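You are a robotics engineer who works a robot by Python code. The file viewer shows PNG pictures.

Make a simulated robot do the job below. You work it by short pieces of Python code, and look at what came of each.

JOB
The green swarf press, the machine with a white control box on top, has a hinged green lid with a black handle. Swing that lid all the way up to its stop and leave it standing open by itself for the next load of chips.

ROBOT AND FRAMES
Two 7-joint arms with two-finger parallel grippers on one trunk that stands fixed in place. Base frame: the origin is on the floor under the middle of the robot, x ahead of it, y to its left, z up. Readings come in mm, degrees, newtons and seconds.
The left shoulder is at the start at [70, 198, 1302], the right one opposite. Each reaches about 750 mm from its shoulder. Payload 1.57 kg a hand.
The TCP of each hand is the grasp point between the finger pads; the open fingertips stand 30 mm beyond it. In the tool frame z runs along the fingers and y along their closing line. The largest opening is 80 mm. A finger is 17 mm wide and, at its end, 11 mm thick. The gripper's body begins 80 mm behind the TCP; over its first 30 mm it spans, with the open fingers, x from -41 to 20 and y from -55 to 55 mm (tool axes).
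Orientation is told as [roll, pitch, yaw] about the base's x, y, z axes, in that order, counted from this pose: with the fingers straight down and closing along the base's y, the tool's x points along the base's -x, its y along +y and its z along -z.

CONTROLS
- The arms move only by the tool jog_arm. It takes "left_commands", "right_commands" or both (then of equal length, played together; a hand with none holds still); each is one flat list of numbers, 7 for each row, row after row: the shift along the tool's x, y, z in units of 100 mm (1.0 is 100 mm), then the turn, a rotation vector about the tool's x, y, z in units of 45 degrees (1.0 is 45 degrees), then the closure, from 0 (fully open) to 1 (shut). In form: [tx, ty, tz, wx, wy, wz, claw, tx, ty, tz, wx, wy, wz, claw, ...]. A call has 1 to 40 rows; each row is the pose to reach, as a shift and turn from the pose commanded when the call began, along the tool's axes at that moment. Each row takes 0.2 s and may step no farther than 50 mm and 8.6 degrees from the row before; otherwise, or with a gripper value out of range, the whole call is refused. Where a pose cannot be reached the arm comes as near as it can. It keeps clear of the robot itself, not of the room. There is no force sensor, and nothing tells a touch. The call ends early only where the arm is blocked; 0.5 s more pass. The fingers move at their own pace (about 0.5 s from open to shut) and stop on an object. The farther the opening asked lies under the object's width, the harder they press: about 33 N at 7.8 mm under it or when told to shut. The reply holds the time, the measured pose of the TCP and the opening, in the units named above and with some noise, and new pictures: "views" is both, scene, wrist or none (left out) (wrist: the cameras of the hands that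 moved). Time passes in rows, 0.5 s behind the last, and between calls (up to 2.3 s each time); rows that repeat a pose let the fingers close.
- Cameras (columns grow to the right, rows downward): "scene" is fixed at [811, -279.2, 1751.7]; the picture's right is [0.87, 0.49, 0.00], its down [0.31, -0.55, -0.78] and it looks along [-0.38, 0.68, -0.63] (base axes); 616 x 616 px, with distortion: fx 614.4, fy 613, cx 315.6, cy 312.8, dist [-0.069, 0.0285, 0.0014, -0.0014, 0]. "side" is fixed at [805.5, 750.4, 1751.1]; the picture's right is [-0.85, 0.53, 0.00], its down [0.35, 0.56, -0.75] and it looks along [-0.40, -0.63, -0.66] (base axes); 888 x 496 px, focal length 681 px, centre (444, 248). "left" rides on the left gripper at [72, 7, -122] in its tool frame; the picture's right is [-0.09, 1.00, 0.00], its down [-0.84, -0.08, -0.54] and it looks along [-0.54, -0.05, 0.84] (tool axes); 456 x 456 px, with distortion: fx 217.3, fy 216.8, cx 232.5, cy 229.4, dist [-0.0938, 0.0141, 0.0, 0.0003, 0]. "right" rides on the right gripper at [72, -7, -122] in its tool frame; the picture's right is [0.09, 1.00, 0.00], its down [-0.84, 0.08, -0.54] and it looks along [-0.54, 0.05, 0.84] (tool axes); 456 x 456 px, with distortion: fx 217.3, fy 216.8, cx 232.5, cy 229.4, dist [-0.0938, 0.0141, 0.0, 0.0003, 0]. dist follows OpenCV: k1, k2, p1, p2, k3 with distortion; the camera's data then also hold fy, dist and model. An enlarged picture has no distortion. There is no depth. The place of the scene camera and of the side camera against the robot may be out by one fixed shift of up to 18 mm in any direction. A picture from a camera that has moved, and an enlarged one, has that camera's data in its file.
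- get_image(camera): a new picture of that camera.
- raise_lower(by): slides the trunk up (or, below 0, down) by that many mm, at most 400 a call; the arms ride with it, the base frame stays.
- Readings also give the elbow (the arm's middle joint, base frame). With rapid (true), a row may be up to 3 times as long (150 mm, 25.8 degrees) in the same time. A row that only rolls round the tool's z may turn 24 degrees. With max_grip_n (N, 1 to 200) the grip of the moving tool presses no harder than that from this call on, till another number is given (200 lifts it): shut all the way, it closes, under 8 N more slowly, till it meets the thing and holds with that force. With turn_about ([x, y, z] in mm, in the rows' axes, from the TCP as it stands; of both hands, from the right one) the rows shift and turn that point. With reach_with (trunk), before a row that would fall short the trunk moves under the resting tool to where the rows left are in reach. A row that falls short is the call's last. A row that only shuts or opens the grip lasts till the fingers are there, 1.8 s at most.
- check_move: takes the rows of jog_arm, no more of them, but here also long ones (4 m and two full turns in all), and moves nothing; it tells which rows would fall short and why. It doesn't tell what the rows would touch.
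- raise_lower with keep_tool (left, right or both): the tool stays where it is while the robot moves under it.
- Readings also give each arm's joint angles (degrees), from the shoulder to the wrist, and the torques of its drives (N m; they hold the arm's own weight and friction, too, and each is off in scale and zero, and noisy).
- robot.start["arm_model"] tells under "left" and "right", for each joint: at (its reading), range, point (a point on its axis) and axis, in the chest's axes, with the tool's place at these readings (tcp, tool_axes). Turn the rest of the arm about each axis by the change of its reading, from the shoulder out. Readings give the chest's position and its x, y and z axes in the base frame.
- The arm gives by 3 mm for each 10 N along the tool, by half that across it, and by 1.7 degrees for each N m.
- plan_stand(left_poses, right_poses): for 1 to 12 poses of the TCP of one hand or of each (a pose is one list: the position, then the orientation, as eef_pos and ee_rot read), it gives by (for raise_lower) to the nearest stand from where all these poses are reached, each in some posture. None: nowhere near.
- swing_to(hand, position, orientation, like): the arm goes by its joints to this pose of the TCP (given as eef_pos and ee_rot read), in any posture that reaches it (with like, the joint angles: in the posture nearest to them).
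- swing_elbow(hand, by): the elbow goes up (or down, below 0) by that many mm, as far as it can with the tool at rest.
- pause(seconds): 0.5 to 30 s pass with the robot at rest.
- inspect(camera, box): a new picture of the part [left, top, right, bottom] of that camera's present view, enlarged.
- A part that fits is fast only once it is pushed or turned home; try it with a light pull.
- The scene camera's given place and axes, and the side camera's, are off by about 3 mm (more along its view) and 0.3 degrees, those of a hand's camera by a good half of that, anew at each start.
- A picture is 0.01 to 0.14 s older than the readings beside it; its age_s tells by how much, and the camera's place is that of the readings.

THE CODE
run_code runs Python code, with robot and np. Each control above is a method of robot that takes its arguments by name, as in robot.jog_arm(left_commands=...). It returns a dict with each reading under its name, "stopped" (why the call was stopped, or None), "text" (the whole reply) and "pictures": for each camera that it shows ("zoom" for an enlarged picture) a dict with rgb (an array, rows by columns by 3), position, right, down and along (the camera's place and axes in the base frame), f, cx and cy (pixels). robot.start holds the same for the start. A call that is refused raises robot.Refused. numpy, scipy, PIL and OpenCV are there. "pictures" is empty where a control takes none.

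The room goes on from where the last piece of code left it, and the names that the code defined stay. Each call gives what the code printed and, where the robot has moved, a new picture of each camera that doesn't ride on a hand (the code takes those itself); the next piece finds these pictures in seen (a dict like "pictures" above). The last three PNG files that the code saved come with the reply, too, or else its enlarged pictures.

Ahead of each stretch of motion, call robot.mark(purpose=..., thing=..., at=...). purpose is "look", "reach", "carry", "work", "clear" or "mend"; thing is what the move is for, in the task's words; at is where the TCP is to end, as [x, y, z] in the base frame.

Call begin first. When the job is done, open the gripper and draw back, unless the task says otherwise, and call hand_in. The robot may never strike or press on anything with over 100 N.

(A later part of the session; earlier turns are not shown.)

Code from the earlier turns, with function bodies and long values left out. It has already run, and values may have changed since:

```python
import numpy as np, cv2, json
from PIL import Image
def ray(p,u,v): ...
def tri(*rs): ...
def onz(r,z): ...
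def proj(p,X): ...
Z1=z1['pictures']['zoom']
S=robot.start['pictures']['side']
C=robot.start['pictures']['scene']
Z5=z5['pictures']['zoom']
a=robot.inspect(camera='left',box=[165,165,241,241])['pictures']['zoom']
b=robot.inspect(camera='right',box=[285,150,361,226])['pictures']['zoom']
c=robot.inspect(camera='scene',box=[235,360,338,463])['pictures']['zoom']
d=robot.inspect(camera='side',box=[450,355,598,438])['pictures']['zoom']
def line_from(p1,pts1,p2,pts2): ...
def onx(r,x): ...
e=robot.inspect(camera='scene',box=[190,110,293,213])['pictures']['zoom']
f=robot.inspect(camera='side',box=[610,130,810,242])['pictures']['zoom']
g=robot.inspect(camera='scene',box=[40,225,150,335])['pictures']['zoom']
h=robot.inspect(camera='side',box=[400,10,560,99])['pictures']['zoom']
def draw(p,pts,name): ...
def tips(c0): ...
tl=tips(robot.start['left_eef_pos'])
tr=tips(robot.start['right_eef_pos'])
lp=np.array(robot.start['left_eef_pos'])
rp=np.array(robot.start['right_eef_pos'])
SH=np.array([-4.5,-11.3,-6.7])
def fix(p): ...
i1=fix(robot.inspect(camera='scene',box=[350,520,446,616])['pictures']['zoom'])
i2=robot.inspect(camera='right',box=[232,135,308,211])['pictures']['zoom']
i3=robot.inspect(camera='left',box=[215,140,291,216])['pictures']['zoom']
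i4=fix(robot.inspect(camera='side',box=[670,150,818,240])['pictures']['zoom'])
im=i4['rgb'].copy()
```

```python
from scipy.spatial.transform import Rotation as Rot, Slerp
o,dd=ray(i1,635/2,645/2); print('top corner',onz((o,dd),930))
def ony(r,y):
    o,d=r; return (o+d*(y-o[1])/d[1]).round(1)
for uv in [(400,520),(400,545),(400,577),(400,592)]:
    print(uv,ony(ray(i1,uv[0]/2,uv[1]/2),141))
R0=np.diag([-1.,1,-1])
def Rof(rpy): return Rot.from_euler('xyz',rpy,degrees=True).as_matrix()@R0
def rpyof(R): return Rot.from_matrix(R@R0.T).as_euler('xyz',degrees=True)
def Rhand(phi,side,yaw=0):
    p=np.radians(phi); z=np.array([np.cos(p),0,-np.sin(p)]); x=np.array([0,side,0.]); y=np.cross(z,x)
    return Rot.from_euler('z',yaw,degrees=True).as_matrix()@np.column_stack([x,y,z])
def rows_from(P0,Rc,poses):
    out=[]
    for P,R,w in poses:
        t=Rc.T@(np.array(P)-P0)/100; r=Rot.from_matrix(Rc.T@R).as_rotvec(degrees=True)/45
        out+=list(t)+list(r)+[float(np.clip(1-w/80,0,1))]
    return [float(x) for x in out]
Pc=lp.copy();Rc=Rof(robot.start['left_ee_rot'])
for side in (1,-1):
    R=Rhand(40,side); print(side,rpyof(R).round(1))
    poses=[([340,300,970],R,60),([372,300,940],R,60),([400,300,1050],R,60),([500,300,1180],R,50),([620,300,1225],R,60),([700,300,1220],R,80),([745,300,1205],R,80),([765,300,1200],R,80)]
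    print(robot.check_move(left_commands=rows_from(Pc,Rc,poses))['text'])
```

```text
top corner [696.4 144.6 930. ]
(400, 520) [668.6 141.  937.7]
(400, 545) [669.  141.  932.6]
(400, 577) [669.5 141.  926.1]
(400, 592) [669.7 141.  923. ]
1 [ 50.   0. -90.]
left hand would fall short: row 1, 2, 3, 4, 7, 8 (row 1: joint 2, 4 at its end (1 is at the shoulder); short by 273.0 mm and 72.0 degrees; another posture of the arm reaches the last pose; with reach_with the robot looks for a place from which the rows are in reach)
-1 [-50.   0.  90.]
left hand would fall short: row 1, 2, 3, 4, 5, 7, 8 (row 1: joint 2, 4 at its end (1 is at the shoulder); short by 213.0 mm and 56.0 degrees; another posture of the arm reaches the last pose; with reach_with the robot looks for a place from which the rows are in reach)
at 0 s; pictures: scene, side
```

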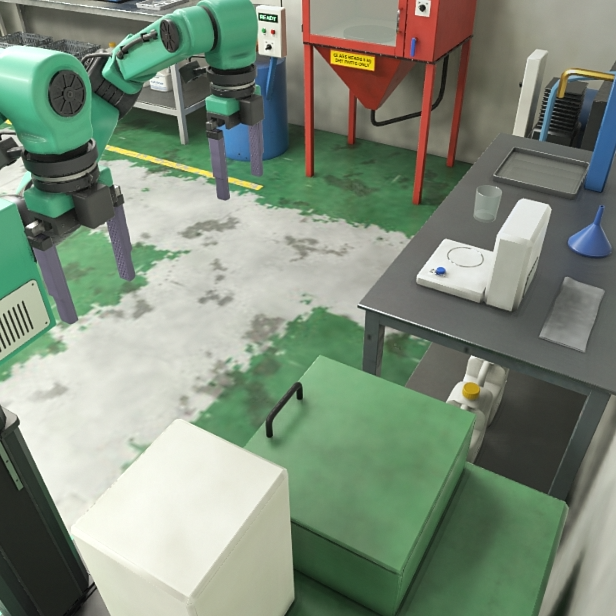

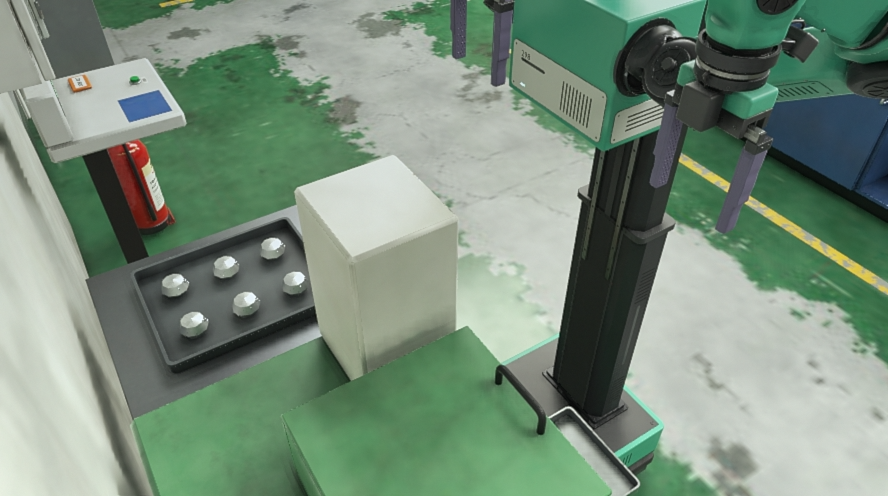

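```python
from scipy.optimize import least_squares
AM=robot.start['arm_model']
CH=np.array(robot.start['chest position']);CA=np.array(robot.start['chest axes']).T
def fk(q,hand='left',dz=0,full=False):
    m=AM[hand];R=np.eye(3);t=np.zeros(3);pts=[]
    for i in range(7):
        ax=np.array(m['axis'][i]);ax=ax/np.linalg.norm(ax);p=np.array(m['point'][i])
        pts.append(R@p+t)
        Ri=Rot.from_rotvec(ax*np.radians(q[i]-m['at'][i])).as_matrix()
        t=R@(p-Ri@p)+t;R=R@Ri
    P=CH+[0,0,dz]+CA@(R@np.array(m['tcp'])+t); RR=CA@R@np.array(m['tool_axes']).T
    if full: return P,RR,[CH+[0,0,dz]+CA@p for p in pts]
    return P,RR
q0=np.array(robot.start['left_joint angles']);print(fk(q0))
lo,hi=np.array(AM['left']['range']).T
def ik(P,R,qs,dz=0,wq=0.02,hand='left'):
    def res(q):
        p,r=fk(q,hand,dz)
        return np.r_[p-P,3*Rot.from_matrix(r@R.T).as_rotvec(degrees=True),wq*(q-qs)]
    s=least_squares(res,np.clip(qs,lo+2.1,hi-2.1),bounds=(lo+2,hi-2),max_nfev=60)
    return s.x,np.linalg.norm(s.fun[:6])
rng=np.random.default_rng(0)
for side in (1,-1):
  for P in ([372,300,940],[560,300,1210],[745,290,1205]):
    print('side',side,P)
    sols=[]
    for k in range(10):
        q,er=ik(np.array(P,float),Rhand(40,side),rng.uniform(lo,hi) if k else q0,wq=0.003)
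        if er<3: print('  ',q.round(0),fk(q,full=True)[2][3].round(0))
```

```text
(array([ 280.09350182,  398.31932481, 1334.17538998]), array([[-1.00000204e+00, -1.74336519e-03, -1.05796411e-03],
       [-1.75120443e-03,  1.00000237e+00,  6.33849869e-05],
       [ 1.05794104e-03,  6.53505521e-05, -1.00000721e+00]]))
side 1 [372, 300, 940]
   [-13.  93. -54. 120. -47. -39.  41.] [  83.  448. 1287.]
   [ -39.    5.   29.  120. -133.   42.   56.] [ -68.  232. 1093.]
   [ -53.   49.   22.  124. -154.   28.  118.] [ -41.  392. 1186.]
   [ -28.  -19.   40.  121. -135.   55.   33.] [ -25.  134. 1076.]
side 1 [560, 300, 1210]
   [-18. 118.   9. 123.  56. -35. -19.] [ 133.  416. 1406.]
   [ 34.  62. -23. 121.  44. -75. -51.] [ 161.  412. 1208.]
   [-14. 143. -11. 119.  30. -10.  23.] [ 145.  350. 1485.]
   [ 101.   78.  -90.  101. -108.   54.  119.] [ 148.  435. 1316.]
   [  36.   59.   -9.  103. -126.   75.  106.] [ 170.  408. 1209.]
   [ 146.  -21.  144.  100.  -86.  -38. -169.] [ 223.  123. 1485.]
   [ 34.  62. -23. 121.  45. -74. -50.] [ 161.  413. 1211.]
side 1 [745, 290, 1205]
   [ 106.   28. -139.   31.  -39.   34.   80.] [ 296.  297. 1345.]
   [ 82. -10.  70.  51. 141.  60.  46.] [ 319.  178. 1274.]
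   [  84.   -8.   46.   32.  -35.  -57. -108.] [ 320.  181. 1294.]
   [  86.   29.  -58.   27. -113.   50.   83.] [ 300.  297. 1299.]
   [115.  -4. 144.  57.  84.  31.  27.] [ 306.  196. 1387.]
side -1 [372, 300, 940]
   [-55. 116.  -0. 133. 162.  52.  38.] [ 175.  422. 1340.]
   [ -56.   57.   22.  126. -162.   28.  -47.] [ -21.  412. 1208.]
   [-49.  32.   2. 128.  -5. -31. 126.] [ -72.  328. 1140.]
   [-55.  55.  -1. 124. -29. -28. 170.] [ -31.  402. 1196.]
   [ 147.   85.  145.  120.  -47.  -40. -137.] [  91.  447. 1292.]
   [-55. 116.  -0. 133. 162.  52.  38.] [ 175.  422. 1340.]
   [-57. 121.  -0. 133. 161.  54.  43.] [ 192.  411. 1346.]
side -1 [560, 300, 1210]
   [-24. 111.  18. 123.  56. -41. 156.] [ 133.  427. 1378.]
   [ 81.  80. -78. 122.  52. -58. 143.] [ 141.  438. 1295.]
   [  73.   76.  -58.  101. -112.   59.  -64.] [ 151.  434. 1290.]
   [  44.   67.  -22.  102. -120.   69.  -69.] [ 161.  423. 1241.]
   [ 126.   76. -118.  100. -104.   49.  -60.] [ 145.  433. 1339.]
   [ 84.  80. -82. 122.  53. -58. 143.] [ 141.  438. 1297.]
   [ 129.   78. -130.  123.   54.  -51.  148.] [ 136.  437. 1332.]
side -1 [745, 290, 1205]
   [  75.   21.  -11.   33. -153.   59. -103.] [ 304.  280. 1267.]
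   [ 93.  30. -86.  26. -89.  45. -96.] [ 299.  299. 1314.]
   [  97.   35. -101.   57.   75.  -42.  122.] [ 288.  318. 1324.]
   [ 91. -10.  69.  28. -55. -53.  69.] [ 320.  180. 1313.]
   [  74.   -0.   43.   45.  162.   64. -122.] [ 315.  214. 1250.]
   [ 75.  -1.  13.  39.  -7. -63.  82.] [ 318.  201. 1262.]
at 0 s; pictures: none, as the robot has not moved
```

```python
H=np.array([697.,924.]);LU=317.;BAR=(291.5,47.);RB=5.7
def lidpt(th,u,n,H=None):
    H=globals()['H'] if H is None else H
    t=np.radians(th);return np.array([H[0]-u*np.cos(t)+n*np.sin(t),H[1]+u*np.sin(t)+n*np.cos(t)])
def fg(phi):
    p=np.radians(phi);return np.array([np.cos(p),-np.sin(p)]),np.array([np.sin(p),np.cos(p)])
def hook(th,phi,w,e=22,gap=0):
    f,g=fg(phi);return lidpt(th,*BAR)-(30-e)*f-(w/2+11+RB+gap)*g
def prop(th,phi,w,d):
    # lower fingertip (inner corner) on the lid's underside, d mm from the front edge
    f,g=fg(phi);return lidpt(th,LU-d,-6)-30*f+w/2*g
def P3(p,y): return np.array([p[0],y,p[1]])
for th in (60,65,70,75):
    f,g=fg(45);T=hook(th,45,56);tip=T+30*f-28*g
    t=np.radians(th);rel=tip-H
    print(th,'lower tip u,n',round(-rel[0]*np.cos(t)+rel[1]*np.sin(t),1),round(rel[0]*np.sin(t)+rel[1]*np.cos(t),1))
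for side in (1,-1):
  for via,frac in (([430,450,1150],0.5),([400,480,1130],0.5),([440,420,1150],0.6)):
    R=Rhand(45,side);f,g=fg(45)
    sl=Slerp([0,1],Rot.from_matrix([Rc,R]))
    Y=315
    poses=[(via,sl(frac).as_matrix(),70),(P3(hook(0,45,56,-30,6),Y),R,56),(P3(hook(0,45,56,22,6),Y),R,56)]
    poses+=[(P3(hook(th,45,56),Y-20*max(0,th-30)/40),R,56) for th in range(0,71,10)]
    poses+=[(P3(prop(th,45,80,70),290),R,80) for th in (80,90,95,100,105)]
    print(side,via,robot.check_move(left_commands=rows_from(Pc,Rc,poses))['text'].split('\n')[0])
```

```text
60 lower tip u,n 251.4 -17.5
65 lower tip u,n 246.0 -13.8
70 lower tip u,n 240.8 -9.6
75 lower tip u,n 236.1 -5.0
1 [430, 450, 1150] left hand would fall short: row 16 (row 16: the arm is stretched; short by 6.0 mm and 0.0 degrees; the last pose is in reach with the trunk moved by 50.0 mm; with reach_with the robot looks for a place from which the rows are in reach)
1 [400, 480, 1130] left hand would fall short: row 16 (row 16: the arm is stretched; short by 6.0 mm and 0.0 degrees; the last pose is in reach with the trunk moved by 50.0 mm; with reach_with the robot looks for a place from which the rows are in reach)
1 [440, 420, 1150] left hand would fall short: row 16 (row 16: the arm is stretched; short by 6.0 mm and 0.0 degrees; the last pose is in reach with the trunk moved by 50.0 mm; with reach_with the robot looks for a place from which the rows are in reach)
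-1 [430, 450, 1150] left hand would fall short: row 2, 3, 4, 5, 16 (row 2: joint 3, 7 at its end (1 is at the shoulder); short by 11.0 mm and 2.0 degrees; the last pose is in reach with the trunk moved by 50.0 mm; with reach_with the robot looks for a place from which the rows are in reach)
-1 [400, 480, 1130] left hand would fall short: row 2, 3, 4, 5, 16 (row 2: joint 3, 7 at its end (1 is at the shoulder); short by 10.0 mm and 2.0 degrees; the last pose is in reach with the trunk moved by 50.0 mm; with reach_with the robot looks for a place from which the rows are in reach)
-1 [440, 420, 1150] left hand would fall short: row 2, 3, 4, 5, 16 (row 2: joint 3, 7 at its end (1 is at the shoulder); short by 11.0 mm and 2.0 degrees; the last pose is in reach with the trunk moved by 50.0 mm; with reach_with the robot looks for a place from which the rows are in reach)
at 0 s; pictures: scene, side
```

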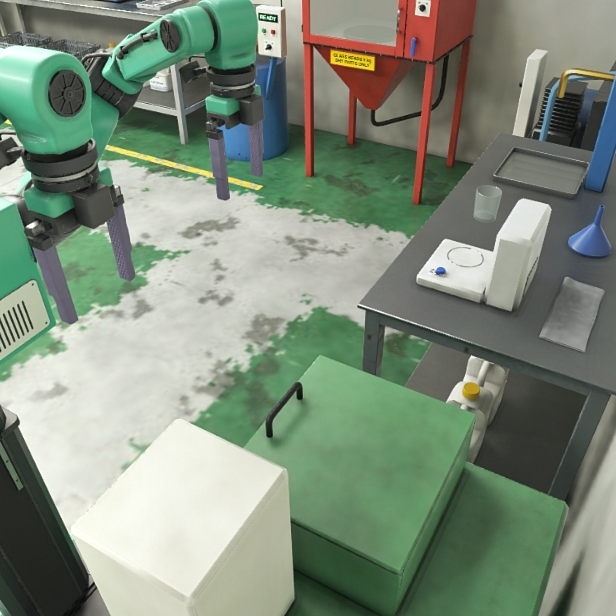

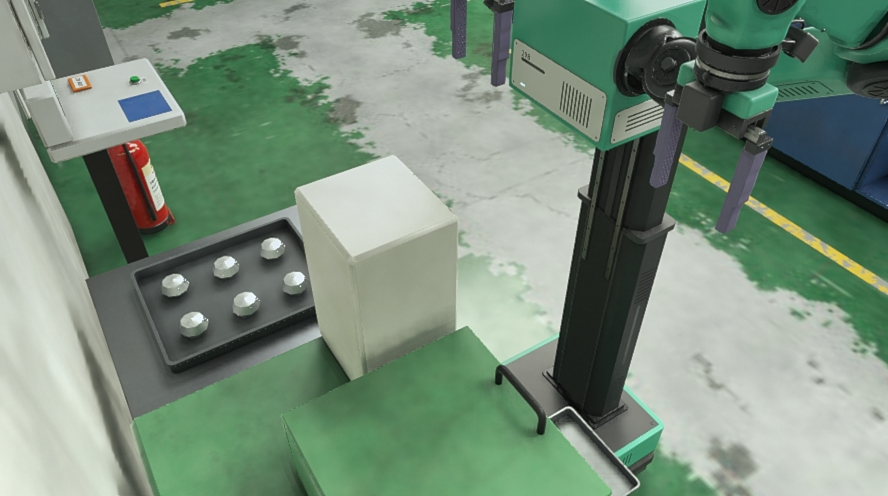

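```python
Y=308.;RH=Rhand(45,1)
Ppre=P3(hook(0,45,56,-28,7),Y);print(Ppre)
def ease(s): return s*s*(3-2*s)
def approach(ctrl,n=20):
    sl=Slerp([0,1],Rot.from_matrix([Rc,RH]));out=[]
    ss=np.linspace(0,1,400)
    B=np.array([(1-s)**2*Pc+2*s*(1-s)*np.array(ctrl)+s*s*Ppre for s in ss])
    Ls=np.r_[0,np.cumsum(np.linalg.norm(np.diff(B,axis=0),axis=1))];Ls/=Ls[-1]
    for i in range(1,n+1):
        s=0.35*(i/n)+0.65*ease(i/n)
        P=np.array([np.interp(s,Ls,B[:,k]) for k in range(3)])
        out.append((P,sl(s).as_matrix(),80-24*min(1,s*1.3)))
    return out
def steps(P0,R0_,poses):
    a=[];pp,rr=P0,R0_
    for P,R,w in poses:
        a.append((np.linalg.norm(P-pp),np.degrees(Rot.from_matrix(rr.T@R).magnitude())));pp,rr=P,R
    return np.array(a).max(0).round(1)
tail=[(P3(hook(0,45,56,22,6),Y),RH,56)]+[(P3(hook(th,45,56),Y),RH,56) for th in range(0,71,10)]
tail+=[(P3(prop(th,ph,80,72),Y),Rhand(ph,1),80) for th,ph in ((80,45),(90,45),(95,45),(100,43),(105,38),(110,30),(115,20))]
for ctrl in ([330,400,1160],[360,420,1160],[400,440,1160],[440,470,1160]):
    ap=approach(ctrl,17)
    print(ctrl,steps(Pc,Rc,ap),robot.check_move(left_commands=rows_from(Pc,Rc,ap+tail))['text'].split('\n')[0])
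```

```text
[327.9303861  308.         975.45477272]
[330, 400, 1160] [29.4  7.7] left hand would fall short: row 7, 8, 9, 10, 11, 12, 13, 14, 15, 16, 17, 18, 19, 20, 21, 22, 23, 24, 30, 31, 32, 33 (row 7: joint 2, 4 at its end (1 is at the shoulder); short by 14.0 mm and 3.0 degrees; another posture of the arm reaches the last pose; with reach_with the robot looks for a place from which the rows are in reach)
[360, 420, 1160] [30.   7.7] left hand would fall short: row 8, 9, 10, 11, 12, 13, 14, 15, 16, 17, 18, 19, 20, 21, 22, 23, 24, 30, 31, 32, 33 (row 8: joint 2, 4 at its end (1 is at the shoulder); short by 25.0 mm and 6.0 degrees; another posture of the arm reaches the last pose; with reach_with the robot looks for a place from which the rows are in reach)
[400, 440, 1160] [31.1  7.7] left hand would fall short: row 9, 10, 11, 12, 13, 14, 15, 16, 17, 18, 19, 20, 21, 22, 23 (row 9: joint 2, 4 at its end (1 is at the shoulder); short by 29.0 mm and 7.0 degrees; another posture of the arm reaches the last pose; with reach_with the robot looks for a place from which the rows are in reach)
[440, 470, 1160] [32.9  7.7] left hand would fall short: row 11, 12, 13, 14, 15, 16, 17, 18, 19, 20, 21, 22, 23 (row 11: joint 3, 4 at its end (1 is at the shoulder); short by 32.0 mm and 7.0 degrees; another posture of the arm reaches the last pose; with reach_with the robot looks for a place from which the rows are in reach)
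at 0 s; pictures: scene, side
```

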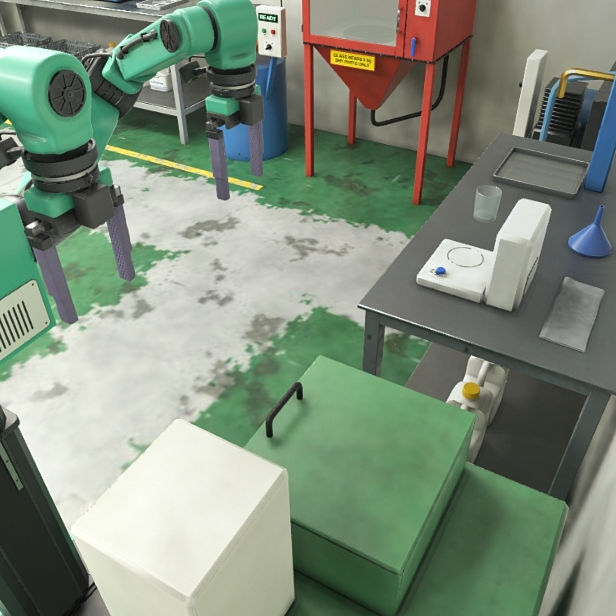

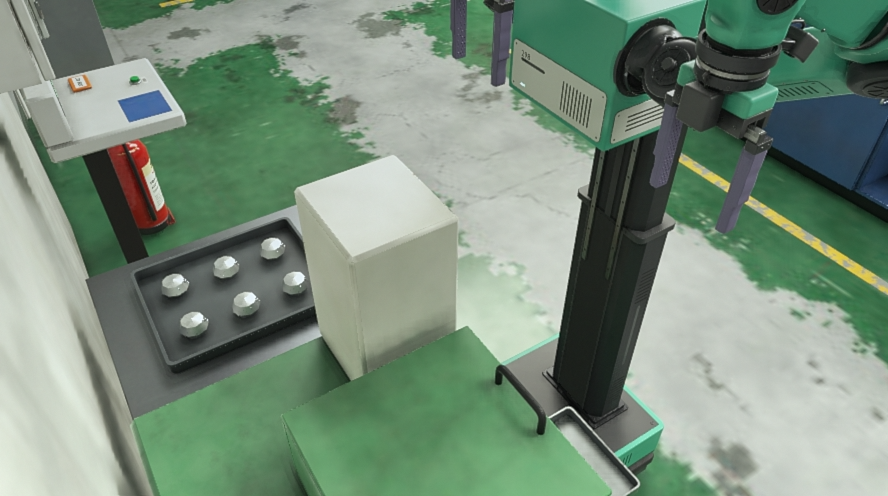

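```python
for q4 in (2,10,30,100,120,130,135,140,144):
    q=q0.copy();q[3]=q4;pts=fk(q,full=True)[2];print(q4,round(np.linalg.norm(pts[5]-pts[1])),end='; ')
SHO=pts[1];print(SHO)
def wd(P,R,dz=0): return round(float(np.linalg.norm(np.array(P)-210*R[:,2]-SHO-[0,0,dz])))
for dz in (0,55):
    print(dz,'pre',wd(Ppre,RH,dz),'tail',[wd(P,R,dz) for P,R,w in tail])
print([wd(P,R) for P,R,w in approach([440,470,1160],17)])
print(robot.plan_stand(left_poses=[list(map(float,np.r_[P,rpyof(R)])) for P,R,w in [(Ppre,RH,0)]+tail[0:8:2]+tail[8:14]])['text'])
```

```text
2 540; 10 544; 30 545; 100 422; 120 356; 130 319; 135 299; 140 279; 144 263; [  69.42245231  196.92825    1300.60325   ]
0 pre 236 tail [280, 279, 252, 242, 249, 274, 311, 355, 404, 456, 497, 518, 531, 534, 530, 527]
55 pre 279 tail [323, 322, 290, 271, 270, 286, 316, 356, 402, 452, 493, 514, 528, 533, 532, 533]
[380, 375, 368, 359, 347, 334, 317, 300, 281, 263, 249, 238, 232, 230, 231, 233, 236]
by: None
at 0 s; pictures: scene, side
```

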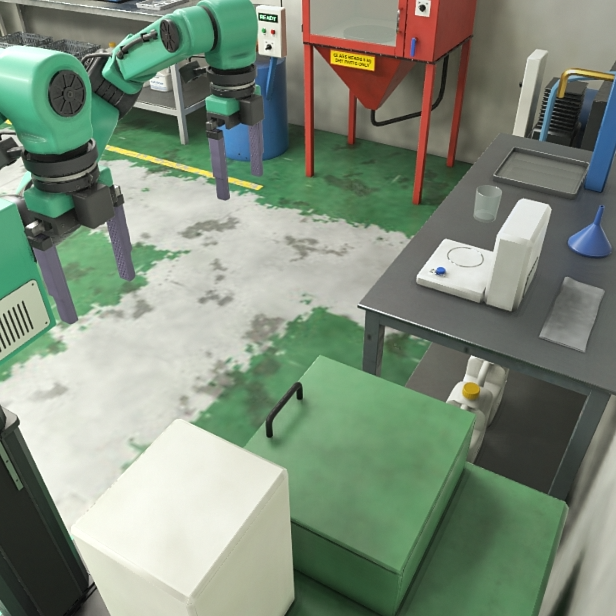

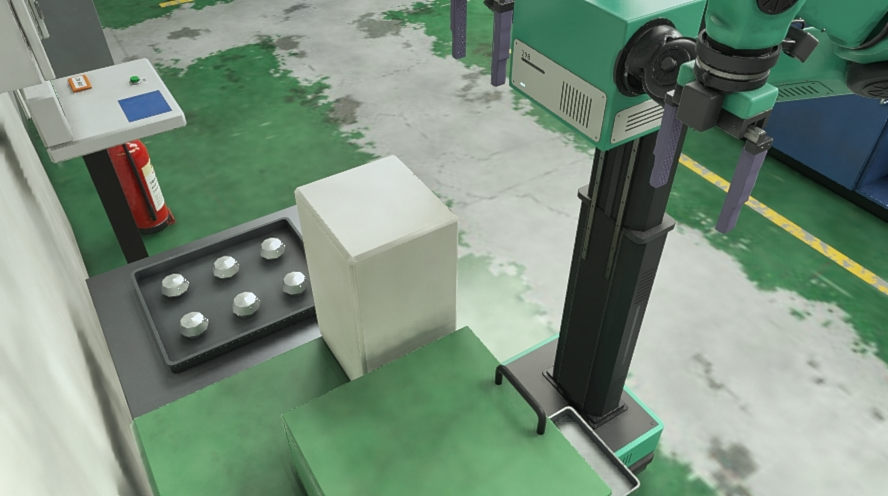

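```python
Y=322.;DZ=58
Ppre=P3(hook(0,45,56,-24,7),Y)
def approach(ctrl,n=17,P0=None,R0_=None):
    P0=Pc if P0 is None else P0; R0_=Rc if R0_ is None else R0_
    sl=Slerp([0,1],Rot.from_matrix([R0_,RH]));out=[]
    W0=P0-210*R0_[:,2];W1=Ppre-210*RH[:,2]
    for i in range(1,n+1):
        s=0.4*(i/n)+0.6*ease(i/n)
        W=(1-s)**2*W0+2*s*(1-s)*np.array(ctrl)+s*s*W1
        R=sl(s).as_matrix()
        out.append((W+210*R[:,2],R,80-24*min(1,s*1.3)))
    return out
ap=approach([320,450,1270])
print(steps(Pc,Rc,ap));print([wd(P,R,DZ) for P,R,w in ap]);print(np.array([P for P,R,w in ap]).round(0).tolist())
tail=[(P3(hook(0,45,56,22,6),Y),RH,56)]+[(P3(hook(th,45,56),Y),RH,56) for th in range(0,71,5)]
tail+=[(P3(prop(th,ph,80,72),y),Rhand(ph,1),80) for th,ph,y in ((80,45,315),(90,45,305),(95,45,300),(100,43,300),(105,38,300),(110,30,300))]
print([wd(P,R,DZ) for P,R,w in tail])
q=q0.copy()
for P,R,w in [(Pc,Rc,80)]+ap+tail:
    q,er=ik(P,R,q,DZ,wq=0.05);print(q.round(0),round(er,1),fk(q,dz=DZ,full=True)[2][3].round(0))
```

```text
[32.4  7.5]
[344, 337, 330, 323, 316, 310, 305, 301, 298, 295, 293, 291, 290, 290, 290, 291, 291]
[[289.0, 408.0, 1318.0], [297.0, 416.0, 1296.0], [306.0, 425.0, 1271.0], [316.0, 433.0, 1243.0], [327.0, 440.0, 1213.0], [336.0, 444.0, 1182.0], [345.0, 445.0, 1152.0], [353.0, 443.0, 1124.0], [358.0, 437.0, 1097.0], [361.0, 427.0, 1072.0], [361.0, 414.0, 1050.0], [359.0, 399.0, 1030.0], [354.0, 382.0, 1013.0], [349.0, 364.0, 999.0], [342.0, 348.0, 988.0], [336.0, 333.0, 979.0], [331.0, 322.0, 973.0]]
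[331, 329, 312, 297, 286, 279, 276, 277, 283, 292, 305, 322, 340, 361, 383, 407, 453, 492, 512, 526, 531, 530]
[  45.  123.  -18.  122.  127. -102.   18.] 0.0 [  -3.  412. 1467.]
[ 46. 123. -22. 124. 123. -99.  15.] 0.0 [  -4.  413. 1464.]
[ 47. 123. -28. 126. 119. -94.  11.] 0.0 [  -6.  414. 1461.]
[ 48. 123. -33. 129. 114. -87.   7.] 0.0 [  -7.  414. 1459.]
[ 47. 123. -40. 131. 107. -80.   2.] 0.0 [  -6.  415. 1458.]
[ 46. 123. -46. 133. 100. -71.  -1.] 0.0 [  -4.  416. 1456.]
[ 44. 123. -52. 135.  91. -62.  -4.] 0.0 [  -0.  419. 1455.]
[ 42. 122. -59. 136.  81. -53.  -5.] 0.0 [   6.  422. 1452.]
[ 40. 120. -66. 136.  68. -45.  -4.] 0.0 [  12.  426. 1445.]
[ 39. 117. -74. 136.  53. -39.  -1.] 0.1 [  18.  431. 1435.]
[ 40. 114. -83. 134.  36. -33.   4.] 0.1 [  22.  436. 1421.]
[ 43. 111. -92. 131.  18. -30.  10.] 0.1 [  24.  440. 1405.]
[  47.  108. -102.  128.    0.  -27.   17.] 0.1 [  27.  443. 1390.]
[  50.  105. -110.  125.  -16.  -26.   26.] 0.1 [  32.  445. 1378.]
[  52.  103. -115.  122.  -31.  -26.   34.] 0.1 [  38.  446. 1368.]
[  52.  100. -118.  120.  -41.  -28.   40.] 0.1 [  46.  447. 1361.]
[  51.   98. -120.  119.  -48.  -31.   43.] 0.0 [  53.  448. 1354.]
[  51.   96. -122.  118.  -53.  -33.   44.] 0.0 [  59.  448. 1349.]
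[  51.   85. -121.  108.  -49.  -33.   47.] 0.0 [  94.  444. 1320.]
[  52.   86. -120.  109.  -48.  -32.   45.] 0.0 [  93.  444. 1322.]
[  53.   90. -119.  114.  -43.  -31.   38.] 0.0 [  80.  447. 1334.]
[  54.   94. -116.  119.  -36.  -30.   30.] 0.0 [  68.  448. 1345.]
[  55.   97. -113.  124.  -27.  -29.   22.] 0.1 [  59.  448. 1353.]
[  54.   99. -108.  128.  -18.  -30.   13.] 0.1 [  53.  448. 1359.]
[  55.  100. -103.  131.   -7.  -31.    4.] 0.1 [  52.  448. 1363.]
[ 55. 100. -98. 133.   3. -33.  -4.] 0.1 [  53.  448. 1365.]
[ 56.  99. -94. 133.  13. -35. -12.] 0.1 [  59.  448. 1363.]
[ 58.  97. -90. 133.  23. -38. -18.] 0.0 [  68.  448. 1360.]
[ 61.  94. -86. 131.  31. -41. -24.] 0.0 [  81.  448. 1354.]
[ 64.  90. -84. 127.  37. -44. -28.] 0.0 [  96.  447. 1349.]
[ 66.  85. -82. 123.  42. -47. -33.] 0.0 [ 115.  444. 1343.]
[ 68.  80. -81. 118.  46. -49. -36.] 0.0 [ 134.  439. 1338.]
[ 71.  75. -80. 112.  49. -50. -40.] 0.0 [ 155.  432. 1334.]
[ 73.  70. -79. 105.  52. -51. -43.] 0.0 [ 177.  422. 1330.]
[ 78.  58. -79.  90.  57. -54. -50.] 0.0 [ 223.  394. 1332.]
[ 81.  47. -79.  74.  60. -53. -56.] 0.0 [ 259.  360. 1335.]
[ 83.  40. -79.  64.  62. -52. -60.] 0.0 [ 278.  336. 1337.]
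[ 83.  35. -80.  54.  63. -48. -64.] 0.0 [ 290.  316. 1336.]
[ 81.  32. -80.  50.  60. -40. -63.] 0.0 [ 293.  307. 1329.]
[ 77.  32. -79.  49.  50. -30. -56.] 0.1 [ 291.  306. 1312.]
at 0 s; pictures: none, as the robot has not moved
```

```python
def show(r):
    print({k:r[k] for k in ('stopped','time_s','left_eef_pos','left_ee_rot','left_width','left_joint angles','left_joint torques','left_elbow','chest position')})
robot.mark(purpose='reach',thing='black handle of the green lid',at=[float(x) for x in Ppre])
r=robot.raise_lower(by=58,keep_tool='left');show(r)
Pc=np.array(r['left_eef_pos']);Rc=Rof(r['left_ee_rot'])
ap=approach([320,450,1270],n=16)
print(steps(Pc,Rc,ap))
ck=robot.check_move(left_commands=rows_from(Pc,Rc,ap+tail))['text'].split('\n')[0];print(ck)
if 'fall short' not in ck:
    r=robot.jog_arm(left_commands=rows_from(Pc,Rc,ap),views='wrist');show(r)
    Pc,Rc=ap[-1][0],ap[-1][1]
    Image.fromarray(r['pictures']['left']['rgb']).resize((912,912),Image.LANCZOS).save('w.png')
```

```text
{'stopped': None, 'time_s': 1.5, 'left_eef_pos': [283.3, 401.8, 1333.3], 'left_ee_rot': [0.0, 0.2, 0.0], 'left_width': 79.8, 'left_joint angles': [47.7, 121.1, -18.5, 123.0, 126.3, -104.2, 19.9], 'left_joint torques': [2.08, 4.72, 5.84, -3.02, -0.7, -0.11, 0.02], 'left_elbow': [0.1, 413.3, 1461.2], 'chest position': [0.9, 1.1, 1357.1]}
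[34.4  8. ]
every row is in reach
{'stopped': None, 'time_s': 5.8, 'left_eef_pos': [329.5, 319.2, 974.2], 'left_ee_rot': [45.0, 0.1, -90.2], 'left_width': 56.2, 'left_joint angles': [50.3, 96.3, -121.7, 119.8, -51.8, -34.3, 42.6], 'left_joint torques': [1.99, 4.81, 3.3, 2.32, -0.25, -0.45, -0.05], 'left_elbow': [56.4, 447.4, 1350.8], 'chest position': [0.8, 0.9, 1357.1]}
at 6 s; pictures: scene, side, w.png
```

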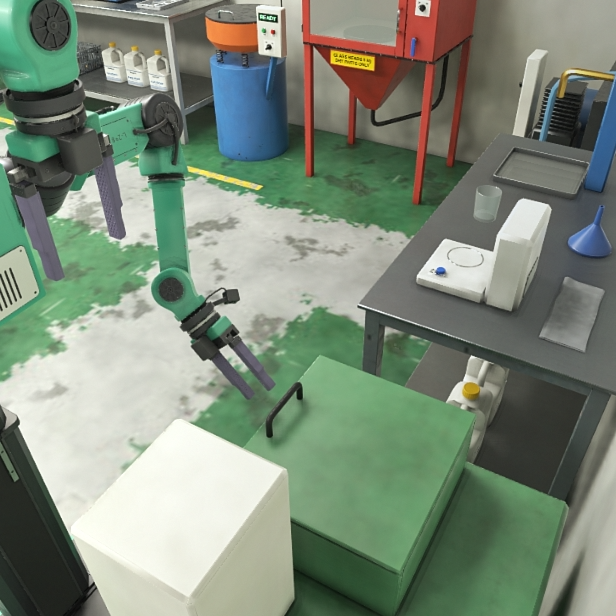

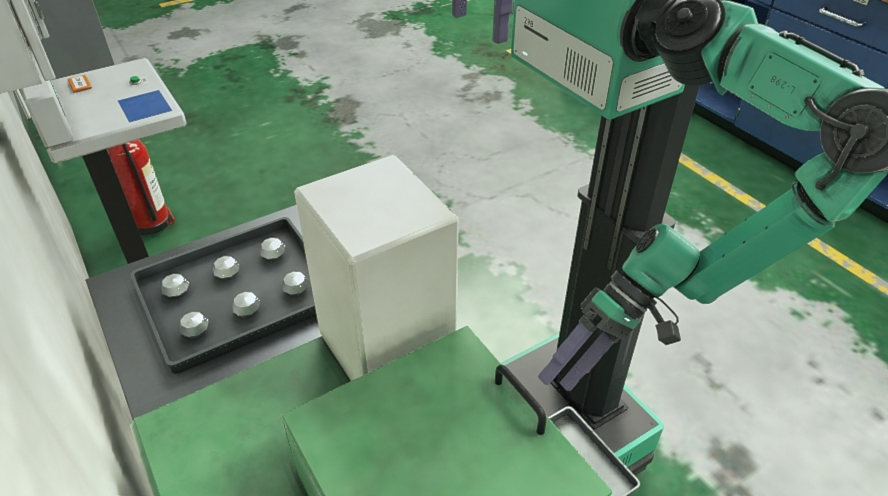

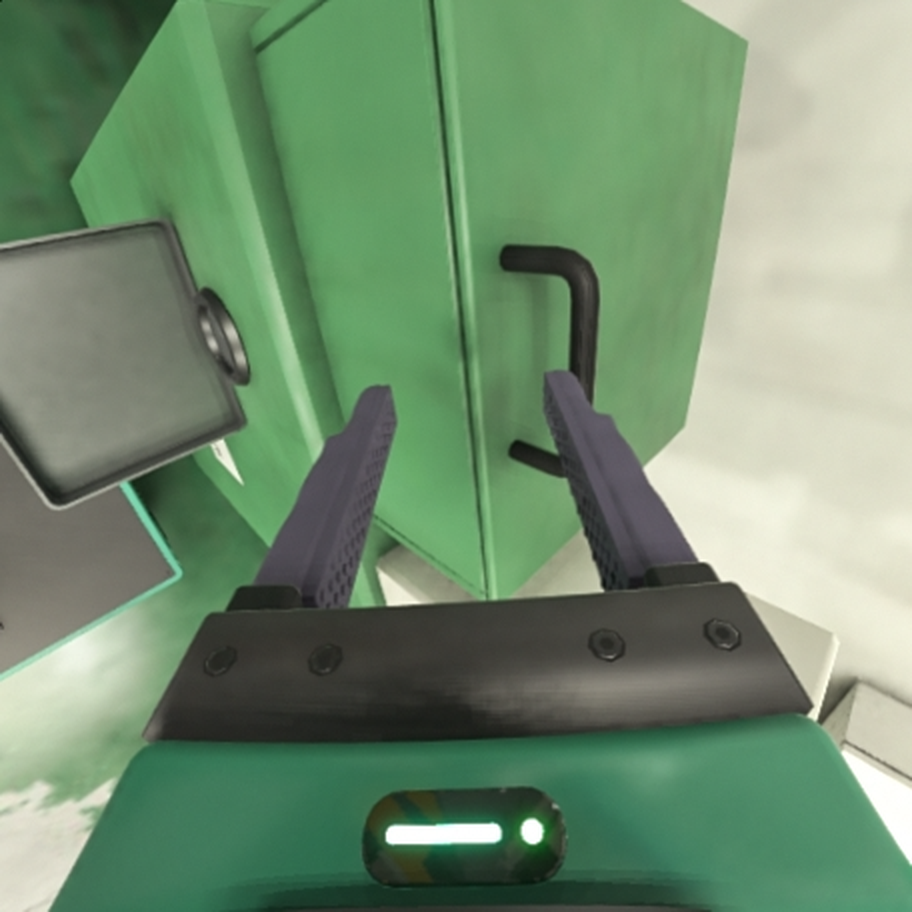

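```python
def overlay(p,th,st=None,scale=2):
    im=cv2.resize(p['rgb'],None,fx=scale,fy=scale,interpolation=cv2.INTER_CUBIC)
    def dot(X,col):
        if (np.array(X)-p['position'])@p['along']<20: return
        u,v=proj(p,X)
        if abs(u)<5000 and abs(v)<5000: cv2.circle(im,(int(round((u+.5)*scale-.5)),int(round((v+.5)*scale-.5))),2,col,-1)
    for y in np.arange(270,351,10): dot(P3(lidpt(th,*BAR),y),(255,0,0))
    for y in (260,360):
        for n in (6,16,26,36): dot(P3(lidpt(th,BAR[0],n),y),(255,0,0))
    for y in np.arange(142,479,21):
        dot(P3(lidpt(th,LU,6),y),(255,255,0));dot(P3(lidpt(th,LU,-6),y),(0,0,255));dot(P3(lidpt(th,0,6),y),(255,255,0))
    for u in np.linspace(0,LU,12):
        for y in (142,478): dot(P3(lidpt(th,u,6),y),(255,255,0))
    if st is not None:
        P=np.array(st['left_eef_pos']);R=Rof(st['left_ee_rot']);w=st['left_width']
        for sx in (-8.5,8.5):
            for yy in (w/2,w/2+11,-w/2,-w/2-11): dot(P+R@[sx,yy,30],(0,255,255))
    return im
zl=robot.inspect(camera='left',box=[170,100,330,260]);pl=zl['pictures']['zoom']
zs=fix(robot.inspect(camera='scene',box=[215,345,325,455])['pictures']['zoom'])
zd=fix(robot.inspect(camera='side',box=[460,340,640,441])['pictures']['zoom'])
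print(zl.get('left_eef_pos'))
Image.fromarray(overlay(pl,0,r)).save('o1.png');Image.fromarray(overlay(zs,0,r)).save('o2.png');Image.fromarray(overlay(zd,0,r)).save('o3.png')
```

```text
None
at 6 s; pictures: o1.png, o2.png, o3.png
```

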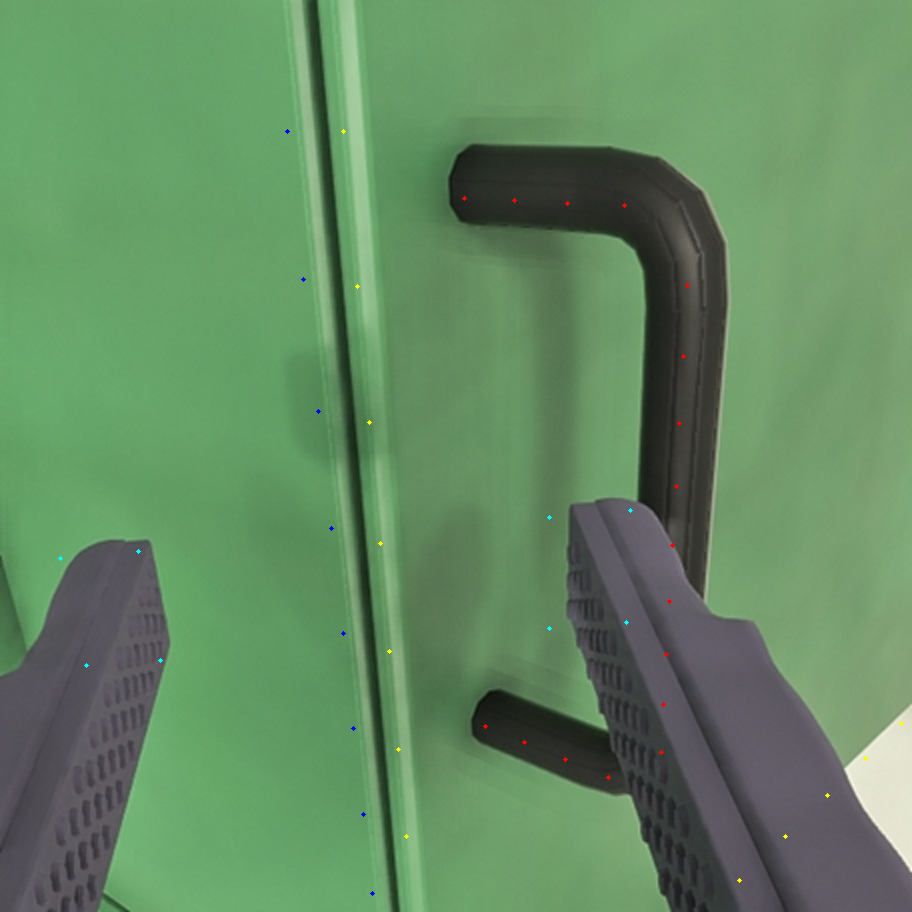

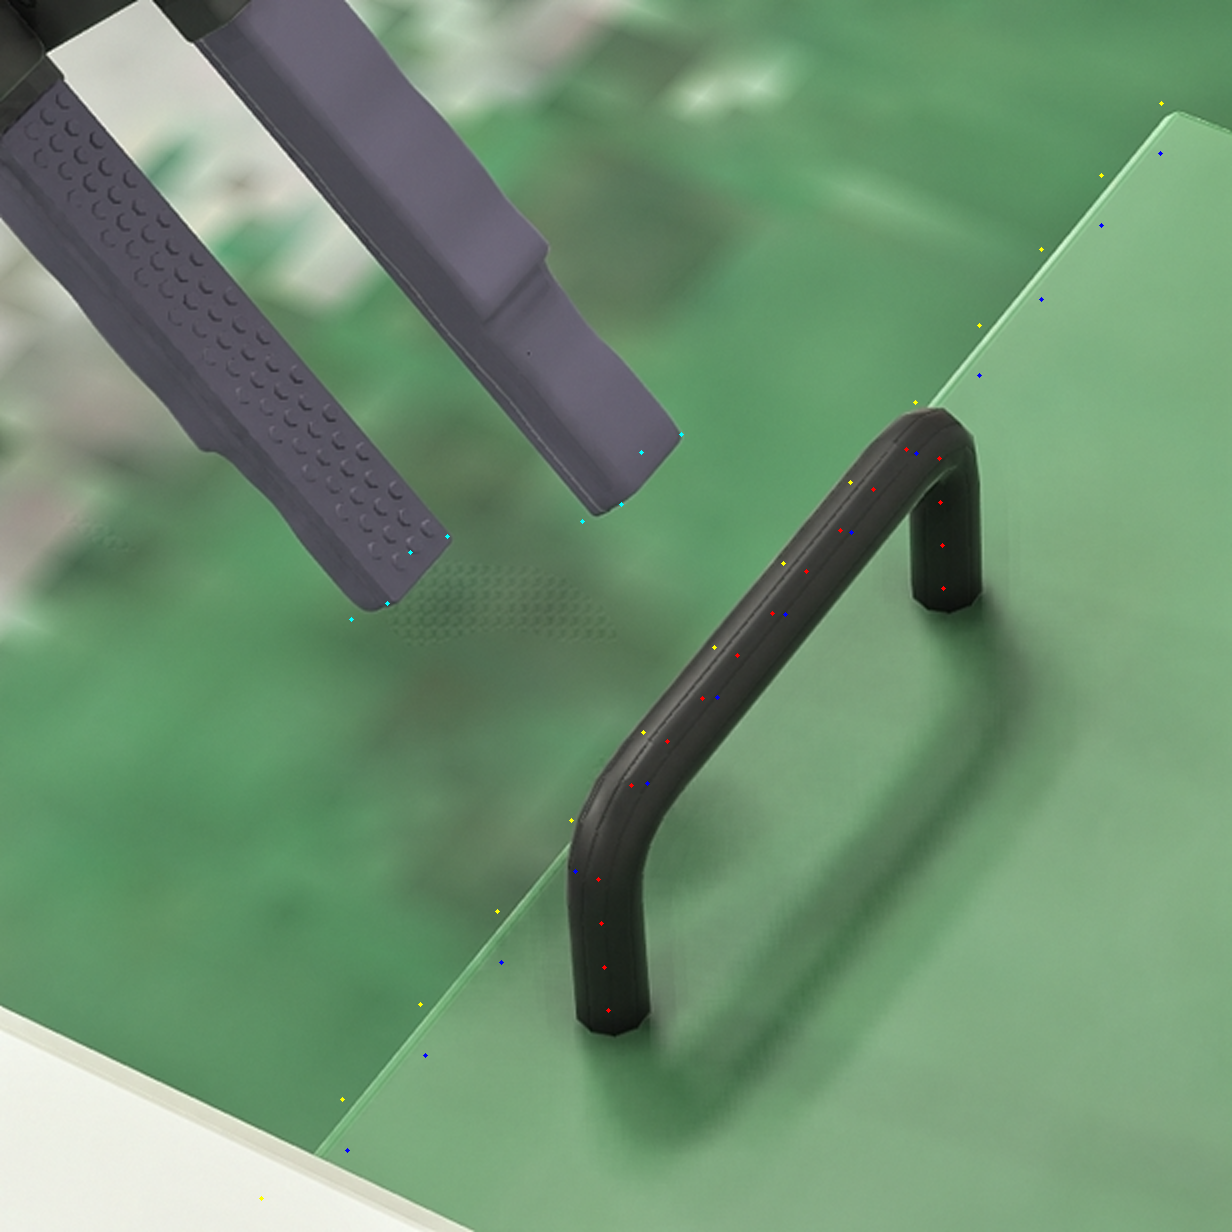

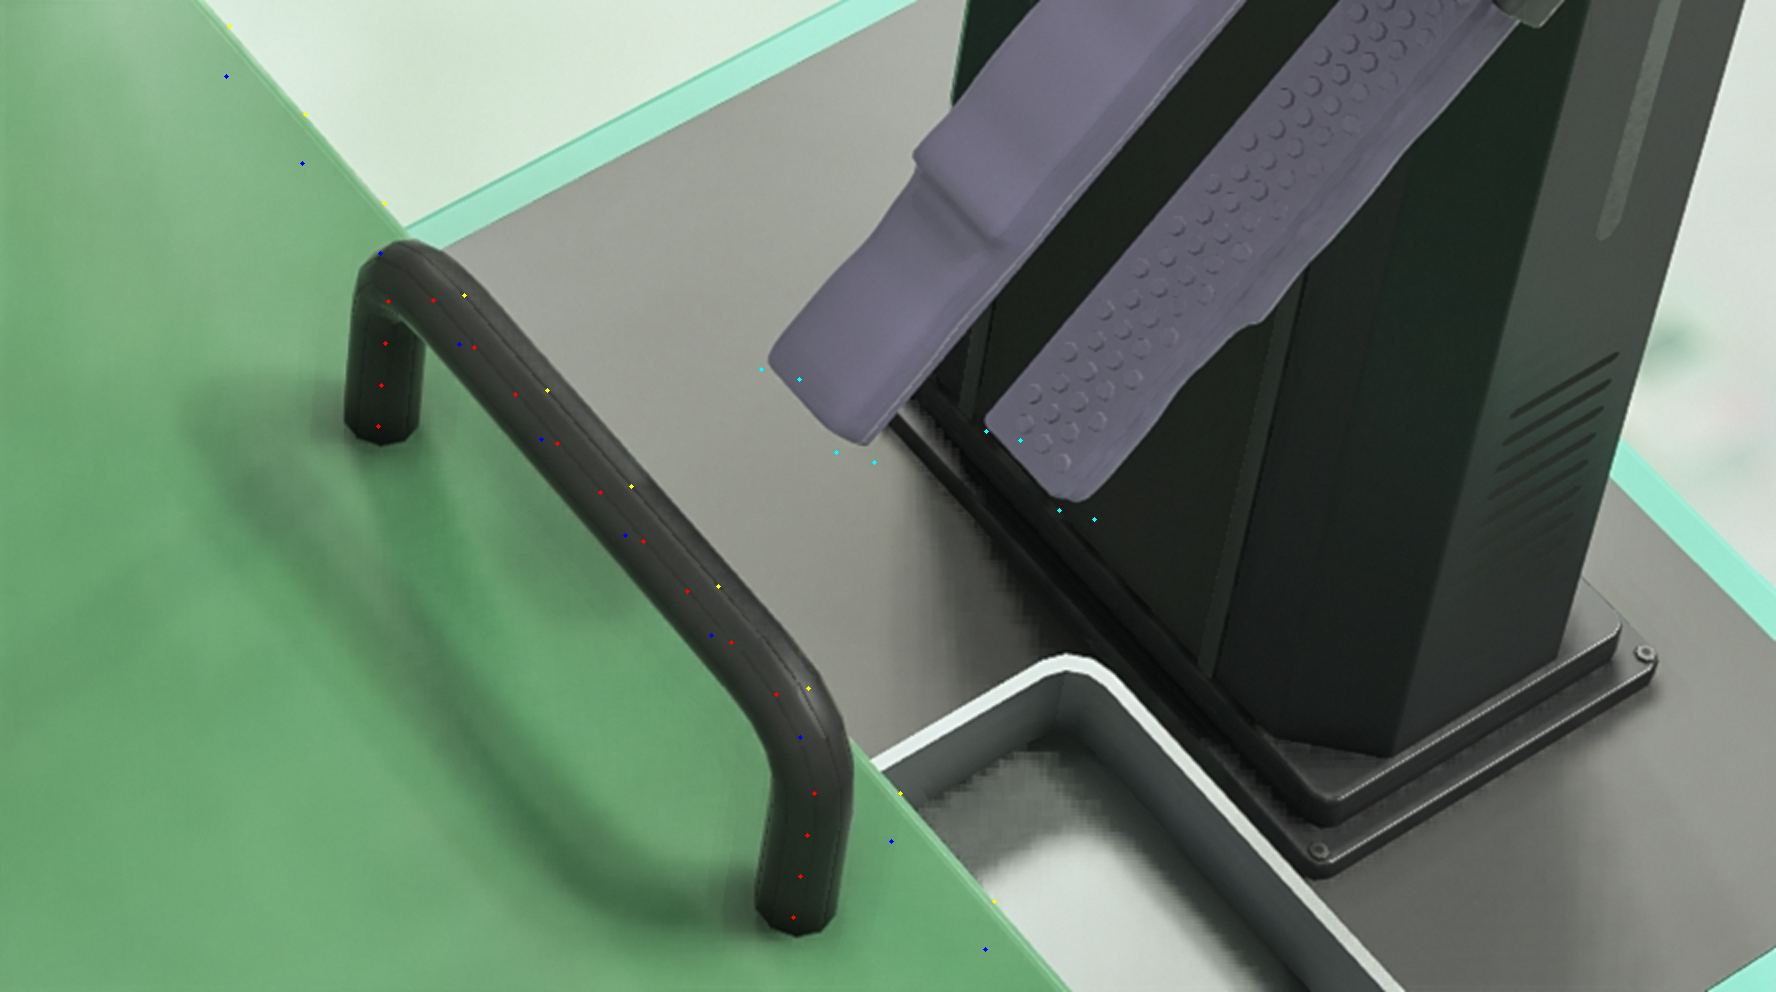

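```python
Pc=np.array(r['left_eef_pos']);Y=320.
def go(poses,views='wrist',**kw):
    global Pc,Rc,r
    print('max step',steps(Pc,Rc,poses))
    r=robot.jog_arm(left_commands=rows_from(Pc,Rc,poses),views=views,**kw);show(r)
    Pc,Rc=np.array(poses[-1][0]),poses[-1][1]
    print('aim',Pc.round(1))
    return r
ins=[(P3(hook(0,45,56,e_,g_),Y),RH,56) for e_,g_ in ((-15,8),(-2,8),(11,8),(20,7),(23,5))]
robot.mark(purpose='reach',thing='black handle of the green lid',at=[float(x) for x in ins[-1][0]])
go(ins)
pl=robot.inspect(camera='left',box=[170,100,370,300])['pictures']['zoom']
zs=fix(robot.inspect(camera='scene',box=[225,350,335,460])['pictures']['zoom'])
Image.fromarray(overlay(pl,0,r)).save('o1.png');Image.fromarray(overlay(zs,0,r,1.5)).save('o2.png')
```

```text
max step [13.  0.]
{'stopped': None, 'time_s': 7.2, 'left_eef_pos': [367.4, 320.6, 941.9], 'left_ee_rot': [45.0, 0.1, -90.2], 'left_width': 56.2, 'left_joint angles': [50.7, 85.6, -120.1, 109.2, -48.2, -33.7, 45.2], 'left_joint torques': [4.0, 4.76, 3.5, 2.1, -0.2, -0.43, -0.07], 'left_elbow': [94.4, 444.8, 1321.4], 'chest position': [1.2, 1.0, 1357.1]}
aim [365.4 320.  940.8]
at 7 s; pictures: scene, side, o1.png, o2.png
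```

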